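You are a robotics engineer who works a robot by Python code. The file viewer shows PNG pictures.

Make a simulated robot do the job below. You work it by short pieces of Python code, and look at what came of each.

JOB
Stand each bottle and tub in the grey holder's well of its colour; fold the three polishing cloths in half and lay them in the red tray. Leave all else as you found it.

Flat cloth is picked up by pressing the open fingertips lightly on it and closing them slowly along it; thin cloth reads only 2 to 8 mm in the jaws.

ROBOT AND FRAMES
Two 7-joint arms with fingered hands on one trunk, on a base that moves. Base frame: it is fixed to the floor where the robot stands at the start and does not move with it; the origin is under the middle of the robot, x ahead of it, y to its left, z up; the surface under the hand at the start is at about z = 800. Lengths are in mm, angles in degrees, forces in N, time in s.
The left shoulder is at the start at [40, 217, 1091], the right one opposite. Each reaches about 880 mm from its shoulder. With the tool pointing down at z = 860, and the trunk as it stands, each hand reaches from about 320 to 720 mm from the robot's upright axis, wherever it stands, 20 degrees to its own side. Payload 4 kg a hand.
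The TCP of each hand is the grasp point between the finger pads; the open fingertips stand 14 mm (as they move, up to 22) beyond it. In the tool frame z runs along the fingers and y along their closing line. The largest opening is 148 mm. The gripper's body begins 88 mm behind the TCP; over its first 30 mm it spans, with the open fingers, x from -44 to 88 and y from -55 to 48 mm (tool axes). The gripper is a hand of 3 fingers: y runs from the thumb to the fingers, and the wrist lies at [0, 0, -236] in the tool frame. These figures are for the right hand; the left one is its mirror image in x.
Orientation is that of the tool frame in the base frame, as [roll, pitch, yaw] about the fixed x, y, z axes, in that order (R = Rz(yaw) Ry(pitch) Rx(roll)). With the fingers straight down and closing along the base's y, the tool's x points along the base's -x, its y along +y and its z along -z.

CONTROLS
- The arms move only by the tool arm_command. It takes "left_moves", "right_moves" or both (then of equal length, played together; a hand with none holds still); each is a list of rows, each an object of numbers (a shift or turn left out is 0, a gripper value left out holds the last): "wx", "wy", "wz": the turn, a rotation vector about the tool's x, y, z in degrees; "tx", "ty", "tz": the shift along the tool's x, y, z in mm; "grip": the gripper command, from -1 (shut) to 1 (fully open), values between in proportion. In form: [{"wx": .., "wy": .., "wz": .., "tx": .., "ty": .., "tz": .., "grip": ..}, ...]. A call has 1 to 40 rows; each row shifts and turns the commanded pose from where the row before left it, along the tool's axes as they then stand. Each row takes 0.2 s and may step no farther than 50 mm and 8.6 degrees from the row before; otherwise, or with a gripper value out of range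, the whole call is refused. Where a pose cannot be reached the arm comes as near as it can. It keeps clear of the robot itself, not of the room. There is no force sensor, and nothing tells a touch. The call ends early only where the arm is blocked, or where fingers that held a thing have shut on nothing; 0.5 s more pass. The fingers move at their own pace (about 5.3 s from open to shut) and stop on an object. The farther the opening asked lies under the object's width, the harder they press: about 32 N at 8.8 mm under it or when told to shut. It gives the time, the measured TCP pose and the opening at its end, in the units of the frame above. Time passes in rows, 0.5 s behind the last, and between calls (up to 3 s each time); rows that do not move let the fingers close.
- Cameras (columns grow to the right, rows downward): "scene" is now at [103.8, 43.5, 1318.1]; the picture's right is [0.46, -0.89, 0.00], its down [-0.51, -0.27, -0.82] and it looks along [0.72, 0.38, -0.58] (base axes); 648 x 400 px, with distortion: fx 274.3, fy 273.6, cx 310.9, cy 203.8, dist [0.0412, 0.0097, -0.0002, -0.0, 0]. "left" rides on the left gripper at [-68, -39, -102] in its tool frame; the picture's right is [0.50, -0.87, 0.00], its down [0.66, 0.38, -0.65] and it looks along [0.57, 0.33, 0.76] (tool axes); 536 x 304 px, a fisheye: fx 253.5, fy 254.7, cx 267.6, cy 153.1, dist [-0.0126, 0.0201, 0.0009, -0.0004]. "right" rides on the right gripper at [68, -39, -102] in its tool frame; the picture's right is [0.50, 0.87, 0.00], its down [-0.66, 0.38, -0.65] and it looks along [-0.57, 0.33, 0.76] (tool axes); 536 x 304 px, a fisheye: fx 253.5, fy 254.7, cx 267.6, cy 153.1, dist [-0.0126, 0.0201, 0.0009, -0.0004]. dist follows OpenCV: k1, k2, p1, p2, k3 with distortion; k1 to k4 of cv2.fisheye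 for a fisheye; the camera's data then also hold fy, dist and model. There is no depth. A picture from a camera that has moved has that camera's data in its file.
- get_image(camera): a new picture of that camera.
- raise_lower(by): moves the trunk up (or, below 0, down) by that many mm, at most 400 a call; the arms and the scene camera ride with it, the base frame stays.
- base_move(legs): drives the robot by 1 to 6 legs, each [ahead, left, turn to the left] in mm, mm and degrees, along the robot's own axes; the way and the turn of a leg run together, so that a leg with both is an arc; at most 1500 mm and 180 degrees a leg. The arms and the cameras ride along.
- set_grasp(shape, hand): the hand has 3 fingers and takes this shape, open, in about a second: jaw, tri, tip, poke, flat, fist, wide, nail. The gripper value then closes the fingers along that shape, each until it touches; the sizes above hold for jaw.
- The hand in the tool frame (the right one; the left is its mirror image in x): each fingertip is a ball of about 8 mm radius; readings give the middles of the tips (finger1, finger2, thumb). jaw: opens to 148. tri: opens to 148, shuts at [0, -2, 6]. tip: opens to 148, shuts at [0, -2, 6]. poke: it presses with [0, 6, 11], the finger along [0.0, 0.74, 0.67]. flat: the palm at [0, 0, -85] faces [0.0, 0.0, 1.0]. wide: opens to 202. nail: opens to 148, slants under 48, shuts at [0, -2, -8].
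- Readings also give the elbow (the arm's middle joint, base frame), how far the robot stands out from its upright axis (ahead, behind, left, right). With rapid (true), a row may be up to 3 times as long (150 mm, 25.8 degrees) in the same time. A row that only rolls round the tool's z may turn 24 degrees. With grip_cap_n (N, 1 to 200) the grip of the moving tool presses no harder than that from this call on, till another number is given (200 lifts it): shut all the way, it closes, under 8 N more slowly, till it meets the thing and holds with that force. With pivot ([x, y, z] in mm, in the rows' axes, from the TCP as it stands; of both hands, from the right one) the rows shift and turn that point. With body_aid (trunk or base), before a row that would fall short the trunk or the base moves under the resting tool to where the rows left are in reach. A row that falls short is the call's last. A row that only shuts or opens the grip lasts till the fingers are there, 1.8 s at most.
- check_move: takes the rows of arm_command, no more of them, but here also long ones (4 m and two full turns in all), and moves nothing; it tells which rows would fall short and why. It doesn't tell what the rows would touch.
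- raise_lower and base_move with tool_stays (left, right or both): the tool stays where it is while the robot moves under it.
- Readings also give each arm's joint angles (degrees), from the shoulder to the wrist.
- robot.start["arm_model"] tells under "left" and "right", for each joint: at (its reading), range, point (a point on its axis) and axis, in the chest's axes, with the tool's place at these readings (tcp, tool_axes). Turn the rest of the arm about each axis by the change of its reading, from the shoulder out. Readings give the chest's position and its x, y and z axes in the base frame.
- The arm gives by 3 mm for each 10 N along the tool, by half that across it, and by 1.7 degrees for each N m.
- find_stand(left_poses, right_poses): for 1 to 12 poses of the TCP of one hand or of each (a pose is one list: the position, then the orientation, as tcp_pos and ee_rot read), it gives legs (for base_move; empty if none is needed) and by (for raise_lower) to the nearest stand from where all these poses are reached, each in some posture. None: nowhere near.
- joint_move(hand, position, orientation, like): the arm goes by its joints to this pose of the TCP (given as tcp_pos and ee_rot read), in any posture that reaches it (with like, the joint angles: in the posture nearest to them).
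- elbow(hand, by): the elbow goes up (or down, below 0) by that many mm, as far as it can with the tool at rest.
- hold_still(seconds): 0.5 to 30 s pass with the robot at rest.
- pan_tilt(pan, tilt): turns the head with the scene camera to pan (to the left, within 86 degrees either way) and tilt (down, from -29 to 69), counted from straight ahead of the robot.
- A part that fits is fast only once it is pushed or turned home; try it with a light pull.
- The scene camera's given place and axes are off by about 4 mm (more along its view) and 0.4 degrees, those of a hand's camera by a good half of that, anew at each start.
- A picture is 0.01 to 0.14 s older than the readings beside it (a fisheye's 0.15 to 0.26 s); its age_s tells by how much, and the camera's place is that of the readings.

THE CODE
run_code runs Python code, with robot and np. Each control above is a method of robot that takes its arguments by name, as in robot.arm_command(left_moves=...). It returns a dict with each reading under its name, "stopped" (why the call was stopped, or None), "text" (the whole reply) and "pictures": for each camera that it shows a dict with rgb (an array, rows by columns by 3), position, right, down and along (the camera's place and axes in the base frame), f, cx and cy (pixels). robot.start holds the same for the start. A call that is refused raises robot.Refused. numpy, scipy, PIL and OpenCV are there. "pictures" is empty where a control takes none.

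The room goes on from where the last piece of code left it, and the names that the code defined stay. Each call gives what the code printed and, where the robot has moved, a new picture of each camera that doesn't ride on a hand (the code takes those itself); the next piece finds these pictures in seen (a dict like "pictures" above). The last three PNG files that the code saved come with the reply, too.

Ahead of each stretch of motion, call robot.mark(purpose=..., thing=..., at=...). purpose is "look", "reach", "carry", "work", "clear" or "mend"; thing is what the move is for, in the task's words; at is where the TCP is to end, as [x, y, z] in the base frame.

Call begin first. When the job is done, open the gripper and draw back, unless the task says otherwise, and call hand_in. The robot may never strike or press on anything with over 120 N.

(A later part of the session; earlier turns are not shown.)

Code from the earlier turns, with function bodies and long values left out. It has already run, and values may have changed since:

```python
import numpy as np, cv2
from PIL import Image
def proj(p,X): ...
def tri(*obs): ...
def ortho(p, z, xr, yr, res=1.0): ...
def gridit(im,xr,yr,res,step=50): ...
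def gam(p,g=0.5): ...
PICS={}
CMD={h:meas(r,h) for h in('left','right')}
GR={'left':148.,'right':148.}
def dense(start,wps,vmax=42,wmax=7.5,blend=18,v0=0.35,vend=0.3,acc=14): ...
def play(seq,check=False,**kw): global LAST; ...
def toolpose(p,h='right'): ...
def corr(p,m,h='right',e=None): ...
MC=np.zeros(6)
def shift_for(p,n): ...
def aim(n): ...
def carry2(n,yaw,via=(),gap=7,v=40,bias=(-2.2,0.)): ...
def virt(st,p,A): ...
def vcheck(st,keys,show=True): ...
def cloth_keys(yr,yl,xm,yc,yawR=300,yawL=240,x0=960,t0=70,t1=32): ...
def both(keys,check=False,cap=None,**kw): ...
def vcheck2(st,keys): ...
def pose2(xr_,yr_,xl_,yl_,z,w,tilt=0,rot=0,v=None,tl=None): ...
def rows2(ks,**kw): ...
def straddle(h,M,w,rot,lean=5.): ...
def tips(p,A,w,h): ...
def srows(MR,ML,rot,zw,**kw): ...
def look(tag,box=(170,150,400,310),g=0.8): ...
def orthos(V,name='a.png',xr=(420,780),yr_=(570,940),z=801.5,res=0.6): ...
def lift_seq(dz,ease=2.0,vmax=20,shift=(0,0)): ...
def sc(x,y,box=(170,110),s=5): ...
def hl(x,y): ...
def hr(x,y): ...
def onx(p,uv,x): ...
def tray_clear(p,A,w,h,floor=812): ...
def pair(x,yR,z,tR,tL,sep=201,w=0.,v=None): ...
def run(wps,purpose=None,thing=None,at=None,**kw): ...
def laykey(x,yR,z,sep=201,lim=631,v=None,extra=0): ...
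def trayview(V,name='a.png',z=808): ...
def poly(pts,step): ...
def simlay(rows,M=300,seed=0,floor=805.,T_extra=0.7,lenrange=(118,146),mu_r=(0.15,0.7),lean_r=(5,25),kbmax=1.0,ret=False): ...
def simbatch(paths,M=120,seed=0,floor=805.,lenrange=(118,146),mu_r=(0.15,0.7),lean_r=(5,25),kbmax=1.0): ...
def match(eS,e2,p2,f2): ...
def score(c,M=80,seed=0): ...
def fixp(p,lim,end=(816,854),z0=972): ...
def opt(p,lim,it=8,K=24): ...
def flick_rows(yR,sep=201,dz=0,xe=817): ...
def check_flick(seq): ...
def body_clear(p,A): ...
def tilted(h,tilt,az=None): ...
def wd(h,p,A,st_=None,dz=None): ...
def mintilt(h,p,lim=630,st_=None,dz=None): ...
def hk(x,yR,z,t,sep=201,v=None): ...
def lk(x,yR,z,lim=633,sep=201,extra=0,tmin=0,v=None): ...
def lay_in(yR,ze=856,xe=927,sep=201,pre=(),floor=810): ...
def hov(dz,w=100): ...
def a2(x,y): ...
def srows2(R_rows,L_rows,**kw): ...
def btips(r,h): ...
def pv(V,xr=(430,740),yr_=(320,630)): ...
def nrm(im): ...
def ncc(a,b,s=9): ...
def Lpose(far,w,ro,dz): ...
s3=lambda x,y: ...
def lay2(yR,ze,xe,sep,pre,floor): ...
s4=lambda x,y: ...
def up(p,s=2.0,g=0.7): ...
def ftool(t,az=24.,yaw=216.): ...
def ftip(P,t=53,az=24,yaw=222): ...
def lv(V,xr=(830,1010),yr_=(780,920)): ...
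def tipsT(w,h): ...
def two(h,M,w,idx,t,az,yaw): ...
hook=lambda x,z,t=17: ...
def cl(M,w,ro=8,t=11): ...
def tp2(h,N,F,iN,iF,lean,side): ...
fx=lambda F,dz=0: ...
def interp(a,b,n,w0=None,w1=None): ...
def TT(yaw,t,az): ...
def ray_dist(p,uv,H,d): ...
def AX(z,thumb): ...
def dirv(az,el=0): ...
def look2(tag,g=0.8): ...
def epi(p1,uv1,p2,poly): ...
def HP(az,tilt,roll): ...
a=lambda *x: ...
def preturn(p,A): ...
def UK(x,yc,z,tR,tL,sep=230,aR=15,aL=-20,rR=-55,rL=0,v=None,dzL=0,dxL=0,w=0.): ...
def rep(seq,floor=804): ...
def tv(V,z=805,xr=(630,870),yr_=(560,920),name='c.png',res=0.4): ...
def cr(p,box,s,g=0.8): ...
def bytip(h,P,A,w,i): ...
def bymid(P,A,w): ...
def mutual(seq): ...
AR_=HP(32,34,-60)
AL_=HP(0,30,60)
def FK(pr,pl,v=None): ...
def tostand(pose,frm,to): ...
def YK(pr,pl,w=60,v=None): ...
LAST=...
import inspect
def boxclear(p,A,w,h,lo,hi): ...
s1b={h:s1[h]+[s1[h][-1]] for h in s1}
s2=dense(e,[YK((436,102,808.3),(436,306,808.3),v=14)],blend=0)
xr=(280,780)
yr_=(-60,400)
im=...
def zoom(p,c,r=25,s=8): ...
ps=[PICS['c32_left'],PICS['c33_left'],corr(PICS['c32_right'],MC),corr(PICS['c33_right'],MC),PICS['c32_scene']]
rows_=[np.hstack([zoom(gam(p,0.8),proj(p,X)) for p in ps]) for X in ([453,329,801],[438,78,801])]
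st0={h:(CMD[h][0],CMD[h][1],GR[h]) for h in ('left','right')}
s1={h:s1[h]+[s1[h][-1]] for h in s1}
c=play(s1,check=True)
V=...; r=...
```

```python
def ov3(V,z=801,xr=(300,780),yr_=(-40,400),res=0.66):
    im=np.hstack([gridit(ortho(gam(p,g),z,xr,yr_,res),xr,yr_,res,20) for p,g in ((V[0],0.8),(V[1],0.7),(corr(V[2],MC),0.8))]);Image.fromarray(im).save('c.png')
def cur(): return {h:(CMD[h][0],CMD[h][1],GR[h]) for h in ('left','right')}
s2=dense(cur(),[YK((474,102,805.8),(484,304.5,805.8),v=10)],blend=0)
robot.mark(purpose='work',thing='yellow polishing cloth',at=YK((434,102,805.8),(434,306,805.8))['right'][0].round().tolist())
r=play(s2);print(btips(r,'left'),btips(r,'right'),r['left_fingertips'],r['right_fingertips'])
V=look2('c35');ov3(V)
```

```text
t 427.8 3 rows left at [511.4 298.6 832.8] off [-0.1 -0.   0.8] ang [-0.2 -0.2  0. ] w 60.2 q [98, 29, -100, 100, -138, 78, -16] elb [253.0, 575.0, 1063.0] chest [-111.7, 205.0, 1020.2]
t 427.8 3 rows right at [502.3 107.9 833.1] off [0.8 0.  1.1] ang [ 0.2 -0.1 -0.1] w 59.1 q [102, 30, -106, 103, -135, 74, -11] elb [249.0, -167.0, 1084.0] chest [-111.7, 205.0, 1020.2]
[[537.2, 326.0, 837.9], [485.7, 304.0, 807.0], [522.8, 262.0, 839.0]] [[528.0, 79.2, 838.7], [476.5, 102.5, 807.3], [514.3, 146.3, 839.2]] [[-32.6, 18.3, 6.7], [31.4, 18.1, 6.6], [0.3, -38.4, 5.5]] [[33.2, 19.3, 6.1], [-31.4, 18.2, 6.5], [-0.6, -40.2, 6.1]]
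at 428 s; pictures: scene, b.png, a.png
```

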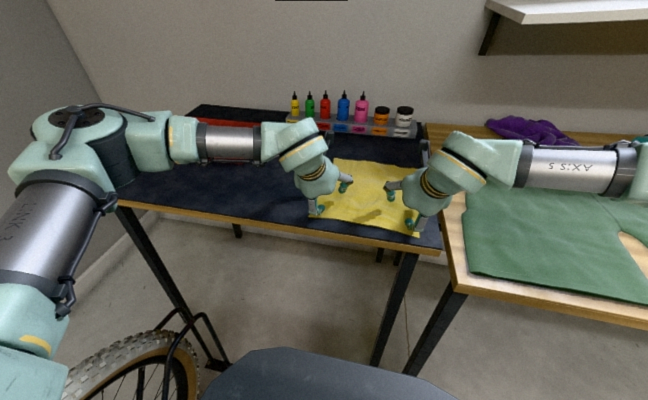

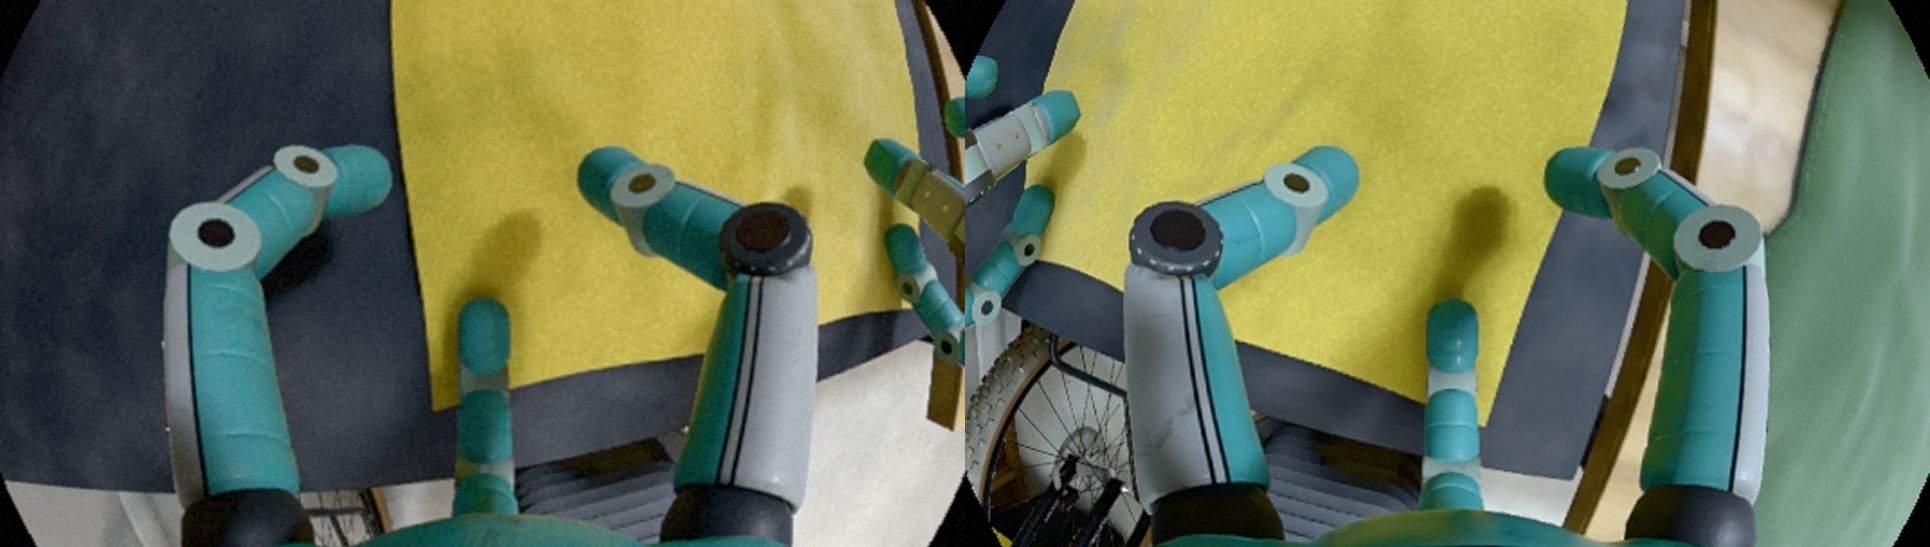

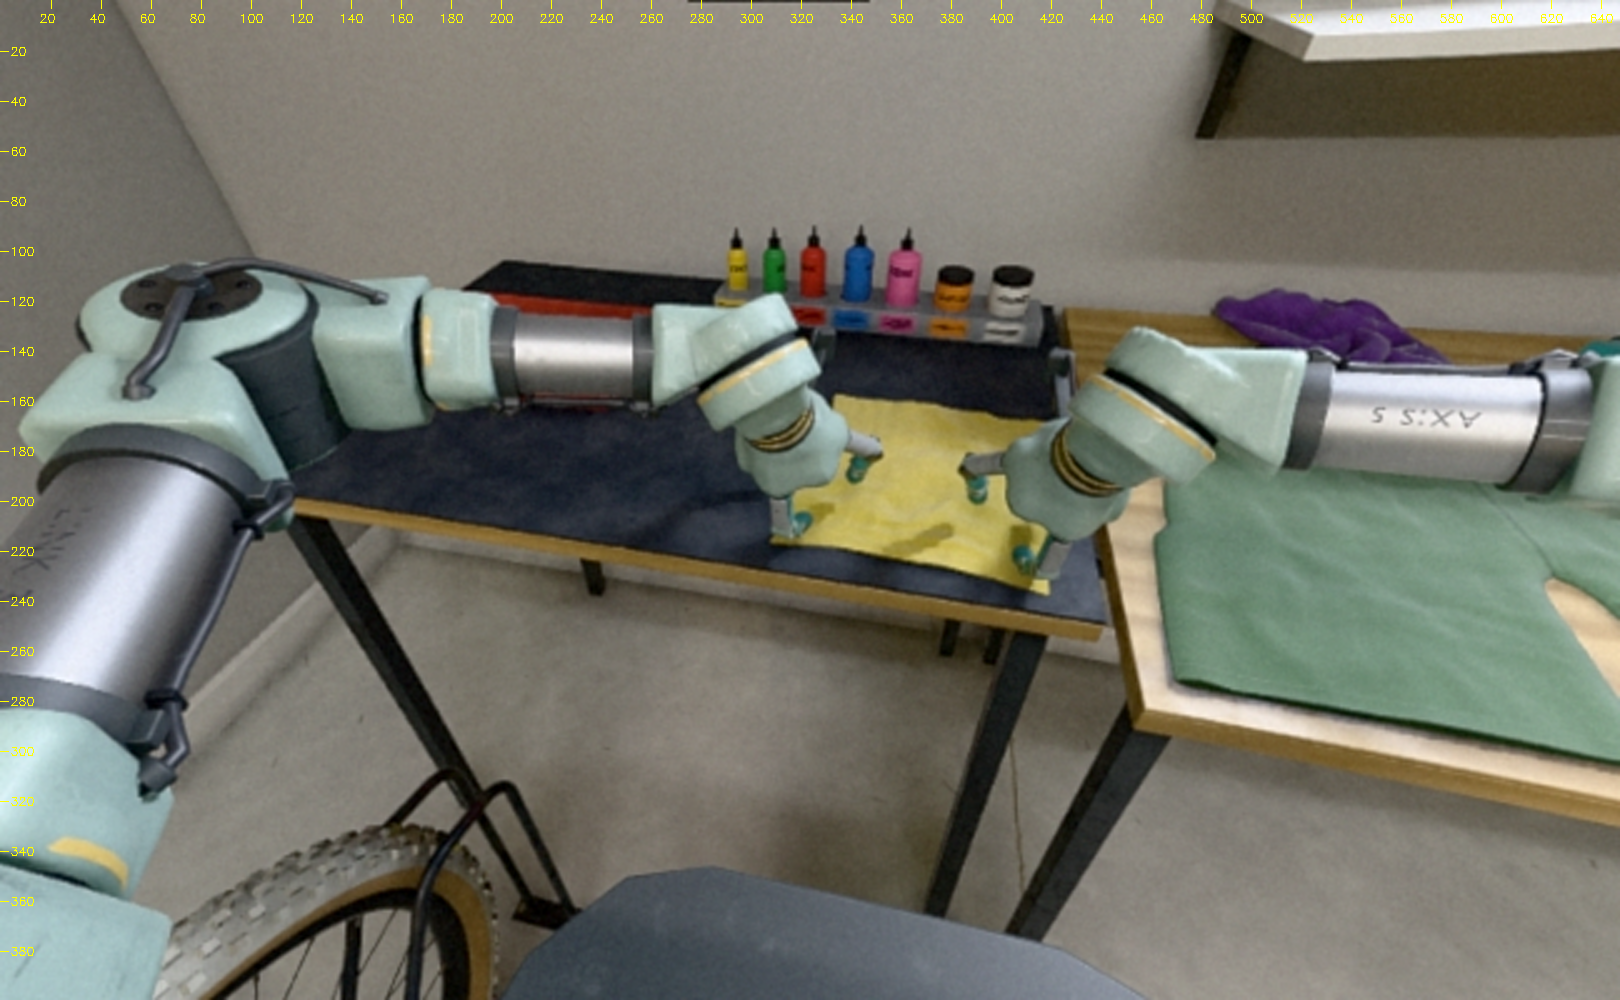

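```python
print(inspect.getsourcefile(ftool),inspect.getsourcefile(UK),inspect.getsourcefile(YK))
fs=[(n,f.__code__.co_filename) for n,f in globals().items() if inspect.isfunction(f)]
print(fs)
print(list(PICS.keys())[::3])
```

```text
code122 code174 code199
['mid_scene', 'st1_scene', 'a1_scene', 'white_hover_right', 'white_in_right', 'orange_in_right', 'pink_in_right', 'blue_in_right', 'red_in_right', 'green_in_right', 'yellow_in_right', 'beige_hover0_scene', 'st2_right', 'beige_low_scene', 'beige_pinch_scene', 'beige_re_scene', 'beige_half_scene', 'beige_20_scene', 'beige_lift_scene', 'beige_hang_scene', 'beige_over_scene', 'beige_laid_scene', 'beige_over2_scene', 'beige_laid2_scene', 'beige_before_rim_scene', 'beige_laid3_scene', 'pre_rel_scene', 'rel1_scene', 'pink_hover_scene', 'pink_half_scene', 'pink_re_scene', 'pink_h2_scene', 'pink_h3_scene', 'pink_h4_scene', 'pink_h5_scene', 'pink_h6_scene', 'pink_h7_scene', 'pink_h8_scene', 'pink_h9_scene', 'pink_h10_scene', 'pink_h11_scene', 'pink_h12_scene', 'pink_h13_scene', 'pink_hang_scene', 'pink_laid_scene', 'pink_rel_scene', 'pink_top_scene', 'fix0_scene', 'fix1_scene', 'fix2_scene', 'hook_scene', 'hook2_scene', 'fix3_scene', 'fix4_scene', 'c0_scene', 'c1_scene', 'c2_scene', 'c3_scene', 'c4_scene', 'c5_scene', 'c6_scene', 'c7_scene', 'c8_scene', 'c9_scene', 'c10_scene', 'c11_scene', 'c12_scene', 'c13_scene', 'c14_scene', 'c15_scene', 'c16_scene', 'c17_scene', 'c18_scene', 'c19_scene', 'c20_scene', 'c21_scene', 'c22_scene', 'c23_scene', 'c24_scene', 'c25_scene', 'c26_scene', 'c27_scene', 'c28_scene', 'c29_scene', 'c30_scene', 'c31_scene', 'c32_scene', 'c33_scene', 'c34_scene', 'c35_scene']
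at 428 s; pictures: none, as the robot has not moved
```

```python
import linecache
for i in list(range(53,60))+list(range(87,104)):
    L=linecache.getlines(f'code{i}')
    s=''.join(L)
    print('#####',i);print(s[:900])
```

```text
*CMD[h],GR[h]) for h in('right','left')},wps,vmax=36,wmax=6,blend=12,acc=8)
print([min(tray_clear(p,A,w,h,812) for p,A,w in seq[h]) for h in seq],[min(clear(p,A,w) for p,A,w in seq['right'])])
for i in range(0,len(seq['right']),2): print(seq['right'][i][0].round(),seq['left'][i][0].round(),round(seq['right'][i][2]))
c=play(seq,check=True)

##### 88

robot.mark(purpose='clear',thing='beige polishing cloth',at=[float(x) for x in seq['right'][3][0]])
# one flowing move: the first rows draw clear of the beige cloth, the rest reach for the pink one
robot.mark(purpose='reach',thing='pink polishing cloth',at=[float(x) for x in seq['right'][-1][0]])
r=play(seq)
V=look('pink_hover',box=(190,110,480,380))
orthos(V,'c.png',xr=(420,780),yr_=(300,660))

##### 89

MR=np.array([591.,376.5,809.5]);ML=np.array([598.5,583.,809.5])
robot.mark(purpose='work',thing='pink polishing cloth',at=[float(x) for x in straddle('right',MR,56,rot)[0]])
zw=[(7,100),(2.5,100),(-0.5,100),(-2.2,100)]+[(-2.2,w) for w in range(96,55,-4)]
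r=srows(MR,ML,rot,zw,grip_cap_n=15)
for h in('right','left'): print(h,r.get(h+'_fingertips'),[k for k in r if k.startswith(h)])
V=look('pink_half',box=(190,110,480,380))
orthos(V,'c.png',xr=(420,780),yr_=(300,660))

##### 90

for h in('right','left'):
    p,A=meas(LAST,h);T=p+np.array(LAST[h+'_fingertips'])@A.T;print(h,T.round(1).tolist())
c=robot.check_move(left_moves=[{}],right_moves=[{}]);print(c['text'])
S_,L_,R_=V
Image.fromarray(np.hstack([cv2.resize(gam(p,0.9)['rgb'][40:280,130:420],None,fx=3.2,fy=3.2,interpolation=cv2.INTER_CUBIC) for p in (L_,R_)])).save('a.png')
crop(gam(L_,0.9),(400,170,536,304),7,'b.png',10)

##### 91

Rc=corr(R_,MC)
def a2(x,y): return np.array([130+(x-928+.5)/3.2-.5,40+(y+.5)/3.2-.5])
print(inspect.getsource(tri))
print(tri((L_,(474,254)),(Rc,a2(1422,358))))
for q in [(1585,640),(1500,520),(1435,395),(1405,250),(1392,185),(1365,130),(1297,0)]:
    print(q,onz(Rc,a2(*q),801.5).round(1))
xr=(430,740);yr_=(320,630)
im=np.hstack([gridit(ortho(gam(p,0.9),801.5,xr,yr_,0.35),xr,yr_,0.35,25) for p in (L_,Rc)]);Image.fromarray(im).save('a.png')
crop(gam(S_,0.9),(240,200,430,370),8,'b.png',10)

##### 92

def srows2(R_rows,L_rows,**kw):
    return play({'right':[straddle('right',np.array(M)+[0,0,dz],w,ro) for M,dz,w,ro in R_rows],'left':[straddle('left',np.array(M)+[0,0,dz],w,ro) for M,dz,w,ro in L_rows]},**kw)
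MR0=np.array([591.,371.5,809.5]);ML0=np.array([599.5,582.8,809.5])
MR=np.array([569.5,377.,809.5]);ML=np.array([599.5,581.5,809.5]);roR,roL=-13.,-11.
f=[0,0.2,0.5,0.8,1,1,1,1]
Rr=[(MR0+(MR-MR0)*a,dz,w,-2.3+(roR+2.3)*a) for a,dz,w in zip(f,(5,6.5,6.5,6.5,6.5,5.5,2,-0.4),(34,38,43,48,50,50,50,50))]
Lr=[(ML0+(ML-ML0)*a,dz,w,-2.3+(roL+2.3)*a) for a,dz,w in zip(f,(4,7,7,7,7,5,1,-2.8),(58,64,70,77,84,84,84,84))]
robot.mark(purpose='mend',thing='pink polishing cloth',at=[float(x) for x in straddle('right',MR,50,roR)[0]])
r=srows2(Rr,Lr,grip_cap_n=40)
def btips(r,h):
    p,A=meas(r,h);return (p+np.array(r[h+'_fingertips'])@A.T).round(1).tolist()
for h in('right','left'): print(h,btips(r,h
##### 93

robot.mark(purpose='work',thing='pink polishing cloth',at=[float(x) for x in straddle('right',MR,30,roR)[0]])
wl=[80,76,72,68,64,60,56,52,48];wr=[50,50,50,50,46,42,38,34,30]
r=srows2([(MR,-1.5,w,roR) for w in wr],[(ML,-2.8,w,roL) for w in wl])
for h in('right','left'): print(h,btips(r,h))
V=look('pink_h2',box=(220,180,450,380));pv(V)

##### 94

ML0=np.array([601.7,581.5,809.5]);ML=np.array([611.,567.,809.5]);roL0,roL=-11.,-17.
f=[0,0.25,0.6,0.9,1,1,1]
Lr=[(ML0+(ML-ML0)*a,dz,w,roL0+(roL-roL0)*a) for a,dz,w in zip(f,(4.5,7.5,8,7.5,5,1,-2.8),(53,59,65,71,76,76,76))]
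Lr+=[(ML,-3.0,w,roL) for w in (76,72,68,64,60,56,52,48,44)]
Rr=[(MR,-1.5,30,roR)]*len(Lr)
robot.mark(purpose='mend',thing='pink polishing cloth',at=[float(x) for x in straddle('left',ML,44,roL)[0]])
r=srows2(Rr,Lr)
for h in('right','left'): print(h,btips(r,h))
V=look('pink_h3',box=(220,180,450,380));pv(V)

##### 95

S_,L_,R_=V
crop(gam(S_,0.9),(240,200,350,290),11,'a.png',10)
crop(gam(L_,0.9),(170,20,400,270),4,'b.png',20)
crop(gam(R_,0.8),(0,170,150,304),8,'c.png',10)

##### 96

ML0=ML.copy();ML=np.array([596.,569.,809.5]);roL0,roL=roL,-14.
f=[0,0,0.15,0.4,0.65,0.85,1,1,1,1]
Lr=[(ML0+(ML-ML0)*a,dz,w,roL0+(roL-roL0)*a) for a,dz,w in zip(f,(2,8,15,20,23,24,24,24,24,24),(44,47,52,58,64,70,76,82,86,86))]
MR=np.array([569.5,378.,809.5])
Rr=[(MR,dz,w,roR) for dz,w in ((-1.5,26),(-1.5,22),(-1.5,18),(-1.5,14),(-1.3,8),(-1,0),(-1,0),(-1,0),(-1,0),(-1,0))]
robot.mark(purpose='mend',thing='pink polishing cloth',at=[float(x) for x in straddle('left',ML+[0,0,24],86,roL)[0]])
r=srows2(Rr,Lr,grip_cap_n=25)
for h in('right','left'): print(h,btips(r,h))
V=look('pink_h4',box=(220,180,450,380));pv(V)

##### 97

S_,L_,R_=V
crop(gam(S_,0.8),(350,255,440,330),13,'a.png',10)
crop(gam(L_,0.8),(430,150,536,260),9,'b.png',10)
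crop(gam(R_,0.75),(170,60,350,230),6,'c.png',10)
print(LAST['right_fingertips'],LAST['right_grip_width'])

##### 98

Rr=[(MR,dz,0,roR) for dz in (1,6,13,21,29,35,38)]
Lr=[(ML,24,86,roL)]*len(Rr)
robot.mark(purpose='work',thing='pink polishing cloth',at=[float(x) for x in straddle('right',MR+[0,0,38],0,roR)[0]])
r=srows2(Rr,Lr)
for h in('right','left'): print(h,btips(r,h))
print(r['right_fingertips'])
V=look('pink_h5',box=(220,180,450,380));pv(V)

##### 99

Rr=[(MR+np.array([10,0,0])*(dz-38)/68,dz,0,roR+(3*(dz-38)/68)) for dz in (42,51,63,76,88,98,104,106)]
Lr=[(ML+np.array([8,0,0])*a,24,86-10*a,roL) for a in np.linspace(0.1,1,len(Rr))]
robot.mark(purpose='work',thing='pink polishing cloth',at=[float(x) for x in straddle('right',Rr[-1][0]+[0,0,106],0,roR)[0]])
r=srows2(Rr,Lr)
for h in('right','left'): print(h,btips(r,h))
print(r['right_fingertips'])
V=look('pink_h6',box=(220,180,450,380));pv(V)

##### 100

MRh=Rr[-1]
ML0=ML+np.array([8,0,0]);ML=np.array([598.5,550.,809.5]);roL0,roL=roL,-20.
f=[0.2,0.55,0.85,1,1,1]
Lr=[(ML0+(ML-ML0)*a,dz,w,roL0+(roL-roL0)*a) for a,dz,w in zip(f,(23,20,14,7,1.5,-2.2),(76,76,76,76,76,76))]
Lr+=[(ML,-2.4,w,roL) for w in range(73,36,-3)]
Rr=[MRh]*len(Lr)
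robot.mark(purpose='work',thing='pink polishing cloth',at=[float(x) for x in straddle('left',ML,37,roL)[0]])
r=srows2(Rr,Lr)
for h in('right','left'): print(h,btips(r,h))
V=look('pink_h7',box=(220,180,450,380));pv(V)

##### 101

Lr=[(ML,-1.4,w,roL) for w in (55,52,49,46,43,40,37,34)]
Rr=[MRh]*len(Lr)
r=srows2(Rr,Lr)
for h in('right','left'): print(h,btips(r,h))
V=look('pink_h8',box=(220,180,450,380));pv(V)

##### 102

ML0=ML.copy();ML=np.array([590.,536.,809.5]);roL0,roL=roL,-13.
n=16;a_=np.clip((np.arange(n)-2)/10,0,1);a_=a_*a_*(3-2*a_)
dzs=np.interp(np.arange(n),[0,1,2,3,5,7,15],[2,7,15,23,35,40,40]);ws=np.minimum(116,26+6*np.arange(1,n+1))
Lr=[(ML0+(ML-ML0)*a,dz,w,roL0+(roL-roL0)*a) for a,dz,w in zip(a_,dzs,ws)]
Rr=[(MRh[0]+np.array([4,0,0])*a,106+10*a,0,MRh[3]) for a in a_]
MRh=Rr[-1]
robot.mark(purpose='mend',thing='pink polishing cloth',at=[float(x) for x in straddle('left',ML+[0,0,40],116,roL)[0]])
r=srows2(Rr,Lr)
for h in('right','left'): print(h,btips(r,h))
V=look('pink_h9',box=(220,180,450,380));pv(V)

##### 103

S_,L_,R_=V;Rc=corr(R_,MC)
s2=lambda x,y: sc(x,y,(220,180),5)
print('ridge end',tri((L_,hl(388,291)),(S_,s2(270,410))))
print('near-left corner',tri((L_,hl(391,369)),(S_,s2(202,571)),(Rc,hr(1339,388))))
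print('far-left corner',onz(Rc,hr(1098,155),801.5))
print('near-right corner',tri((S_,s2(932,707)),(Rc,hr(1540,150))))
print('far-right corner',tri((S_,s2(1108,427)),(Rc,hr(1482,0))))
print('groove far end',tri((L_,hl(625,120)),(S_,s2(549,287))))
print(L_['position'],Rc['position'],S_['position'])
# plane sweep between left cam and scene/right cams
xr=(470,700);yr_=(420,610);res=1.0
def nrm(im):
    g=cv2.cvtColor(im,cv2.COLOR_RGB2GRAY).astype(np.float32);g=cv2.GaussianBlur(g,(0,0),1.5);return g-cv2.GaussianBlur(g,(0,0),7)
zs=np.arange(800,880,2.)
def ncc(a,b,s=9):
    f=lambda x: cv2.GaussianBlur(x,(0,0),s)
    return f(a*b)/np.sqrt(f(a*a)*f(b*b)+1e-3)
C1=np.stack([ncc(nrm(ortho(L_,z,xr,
at 428 s; pictures: none, as the robot has not moved
```

```python
def sheet(tags,name='c.png',s=0.9):
    rows_=[]
    for t in tags:
        ims=[]
        for c in ('left','right'):
            p=PICS.get(t+'_'+c)
            if p is None: ims.append(np.zeros((int(304*s),int(536*s),3),np.uint8));continue
            im=np.ascontiguousarray(cv2.resize(gam(p,0.8)['rgb'],(int(536*s),int(304*s))));rd=p['read']
            cv2.putText(im,f"{t} w{rd[c+'_grip_width']} {rd[c+'_tcp_pos']}",(4,14),0,0.45,(255,255,255),1);cv2.putText(im,f"{rd[c+'_ee_rot']}",(4,30),0,0.45,(255,255,255),1);ims.append(im)
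        rows_.append(np.hstack(ims))
    if len(rows_)%2: rows_.append(rows_[0]*0)
    Image.fromarray(np.vstack([np.hstack(rows_[i:i+2]) for i in range(0,len(rows_),2)])).save(name)
sheet(['beige_low','beige_pinch','beige_re','beige_half','beige_20','beige_lift','beige_hang','pink_hover'],'a.png')
sheet(['pink_half','pink_re','pink_h2','pink_h3','pink_h4','pink_h5','pink_h6','pink_h7'],'b.png')
sheet(['pink_h8','pink_h9','pink_h10','pink_h11','pink_h12','pink_h13','pink_hang','pink_laid'],'c.png')
```

```text
Traceback (most recent call last):
  File "code210", line 13, in <module>
    sheet(['beige_low','beige_pinch','beige_re','beige_half','beige_20','beige_lift','beige_hang','pink_hover'],'a.png')
    ~~~~~^^^^^^^^^^^^^^^^^^^^^^^^^^^^^^^^^^^^^^^^^^^^^^^^^^^^^^^^^^^^^^^^^^^^^^^^^^^^^^^^^^^^^^^^^^^^^^^^^^^^^^^^^^^^^^^
  File "code210", line 9, in sheet
    cv2.putText(im,f"{t} w{rd[c+'_grip_width']} {rd[c+'_tcp_pos']}",(4,14),0,0.45,(255,255,255),1);cv2.putText(im,f"{rd[c+'_ee_rot']}",(4,30),0,0.45,(255,255,255),1);ims.append(im)
                           ~~^^^^^^^^^^^^^^^^^
KeyError: 'left_grip_width'
at 428 s; pictures: none, as the robot has not moved
```

```python
def sheet(tags,name='c.png',s=0.9):
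    rows_=[]
    for t in tags:
        ims=[]
        for c in ('left','right'):
            p=PICS.get(t+'_'+c)
            if p is None: ims.append(np.zeros((int(304*s),int(536*s),3),np.uint8));continue
            im=np.ascontiguousarray(cv2.resize(gam(p,0.8)['rgb'],(int(536*s),int(304*s))))
            cv2.putText(im,f"{t} {toolpose(p,c)[0].round(1)}",(4,14),0,0.45,(255,255,255),1);ims.append(im)
        rows_.append(np.hstack(ims))
    if len(rows_)%2: rows_.append(rows_[0]*0)
    Image.fromarray(np.vstack([np.hstack(rows_[i:i+2]) for i in range(0,len(rows_),2)])).save(name)
sheet(['beige_low','beige_pinch','beige_re','beige_half','beige_20','beige_lift','beige_hang','pink_hover'],'a.png')
sheet(['pink_half','pink_re','pink_h2','pink_h3','pink_h4','pink_h5','pink_h6','pink_h7'],'b.png')
sheet(['pink_h8','pink_h9','pink_h10','pink_h11','pink_h12','pink_h13','pink_hang','pink_laid'],'c.png')
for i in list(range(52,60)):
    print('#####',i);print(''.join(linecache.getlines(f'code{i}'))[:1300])
```

```text
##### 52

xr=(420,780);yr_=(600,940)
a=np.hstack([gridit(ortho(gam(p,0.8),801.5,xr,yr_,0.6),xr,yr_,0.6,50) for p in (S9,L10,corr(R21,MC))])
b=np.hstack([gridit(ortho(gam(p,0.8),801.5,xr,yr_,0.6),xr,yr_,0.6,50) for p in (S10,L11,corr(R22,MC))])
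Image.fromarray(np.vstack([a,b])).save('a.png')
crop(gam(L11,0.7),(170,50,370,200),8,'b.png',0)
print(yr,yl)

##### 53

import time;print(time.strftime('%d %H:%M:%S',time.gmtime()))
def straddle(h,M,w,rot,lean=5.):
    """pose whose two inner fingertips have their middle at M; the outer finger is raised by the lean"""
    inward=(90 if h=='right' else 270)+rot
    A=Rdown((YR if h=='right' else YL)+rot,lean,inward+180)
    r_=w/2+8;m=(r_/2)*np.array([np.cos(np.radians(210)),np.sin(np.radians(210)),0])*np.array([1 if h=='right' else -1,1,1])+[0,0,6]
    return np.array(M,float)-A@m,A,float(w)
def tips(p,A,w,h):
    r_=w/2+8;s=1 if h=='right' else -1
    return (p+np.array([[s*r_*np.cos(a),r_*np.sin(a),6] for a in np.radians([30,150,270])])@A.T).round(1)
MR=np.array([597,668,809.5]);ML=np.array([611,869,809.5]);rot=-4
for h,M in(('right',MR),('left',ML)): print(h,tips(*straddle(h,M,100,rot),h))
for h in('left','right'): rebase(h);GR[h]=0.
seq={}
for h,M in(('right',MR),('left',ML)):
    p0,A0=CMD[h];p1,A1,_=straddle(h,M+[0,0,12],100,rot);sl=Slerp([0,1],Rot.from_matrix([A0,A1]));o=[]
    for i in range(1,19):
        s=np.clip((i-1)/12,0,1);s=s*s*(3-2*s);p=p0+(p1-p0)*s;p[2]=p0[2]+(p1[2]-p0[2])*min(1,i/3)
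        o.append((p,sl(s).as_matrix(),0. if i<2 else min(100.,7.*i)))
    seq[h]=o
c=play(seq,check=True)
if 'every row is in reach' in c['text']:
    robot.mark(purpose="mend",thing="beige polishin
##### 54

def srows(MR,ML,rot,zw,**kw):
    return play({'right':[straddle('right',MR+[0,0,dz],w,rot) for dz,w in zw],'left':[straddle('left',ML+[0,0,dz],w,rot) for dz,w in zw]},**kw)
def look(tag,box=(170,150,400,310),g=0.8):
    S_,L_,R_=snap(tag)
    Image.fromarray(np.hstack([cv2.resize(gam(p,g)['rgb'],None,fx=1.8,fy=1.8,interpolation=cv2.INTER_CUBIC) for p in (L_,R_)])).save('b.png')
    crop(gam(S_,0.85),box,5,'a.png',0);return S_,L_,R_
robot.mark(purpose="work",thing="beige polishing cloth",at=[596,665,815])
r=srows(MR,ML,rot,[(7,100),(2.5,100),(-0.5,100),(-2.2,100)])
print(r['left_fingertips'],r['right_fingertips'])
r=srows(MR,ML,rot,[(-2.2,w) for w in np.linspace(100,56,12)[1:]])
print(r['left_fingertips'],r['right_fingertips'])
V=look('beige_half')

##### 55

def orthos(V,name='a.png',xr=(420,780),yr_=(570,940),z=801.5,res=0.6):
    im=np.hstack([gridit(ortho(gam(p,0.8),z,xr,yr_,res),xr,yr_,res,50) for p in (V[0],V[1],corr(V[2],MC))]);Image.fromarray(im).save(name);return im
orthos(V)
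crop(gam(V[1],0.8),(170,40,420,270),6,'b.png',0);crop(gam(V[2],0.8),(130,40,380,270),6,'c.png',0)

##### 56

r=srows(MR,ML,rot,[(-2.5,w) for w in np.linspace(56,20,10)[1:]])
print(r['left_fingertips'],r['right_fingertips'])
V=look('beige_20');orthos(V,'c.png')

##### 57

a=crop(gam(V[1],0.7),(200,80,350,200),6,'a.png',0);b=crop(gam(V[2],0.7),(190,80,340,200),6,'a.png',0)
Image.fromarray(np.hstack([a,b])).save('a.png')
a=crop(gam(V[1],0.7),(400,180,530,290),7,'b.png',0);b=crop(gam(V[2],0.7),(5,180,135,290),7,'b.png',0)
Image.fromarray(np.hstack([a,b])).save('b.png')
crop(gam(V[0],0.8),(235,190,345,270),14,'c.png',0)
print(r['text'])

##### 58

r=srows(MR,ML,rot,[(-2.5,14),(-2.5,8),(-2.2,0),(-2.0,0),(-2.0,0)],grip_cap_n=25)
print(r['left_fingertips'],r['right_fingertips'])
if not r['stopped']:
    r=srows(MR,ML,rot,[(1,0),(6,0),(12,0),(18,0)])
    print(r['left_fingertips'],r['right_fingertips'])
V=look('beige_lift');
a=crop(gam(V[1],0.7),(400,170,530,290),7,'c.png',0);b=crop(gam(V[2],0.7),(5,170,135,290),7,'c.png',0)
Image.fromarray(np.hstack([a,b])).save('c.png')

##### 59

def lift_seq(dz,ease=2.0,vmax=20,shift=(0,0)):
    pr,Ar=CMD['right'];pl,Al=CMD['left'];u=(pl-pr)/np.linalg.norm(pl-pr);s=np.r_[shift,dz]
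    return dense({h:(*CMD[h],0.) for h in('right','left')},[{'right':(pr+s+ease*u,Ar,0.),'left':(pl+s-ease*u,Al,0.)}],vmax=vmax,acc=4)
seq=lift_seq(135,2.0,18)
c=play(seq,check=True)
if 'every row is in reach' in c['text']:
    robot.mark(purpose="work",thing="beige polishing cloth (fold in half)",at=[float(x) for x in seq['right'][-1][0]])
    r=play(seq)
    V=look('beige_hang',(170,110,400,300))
at 428 s; pictures: a.png, b.png, c.png
```

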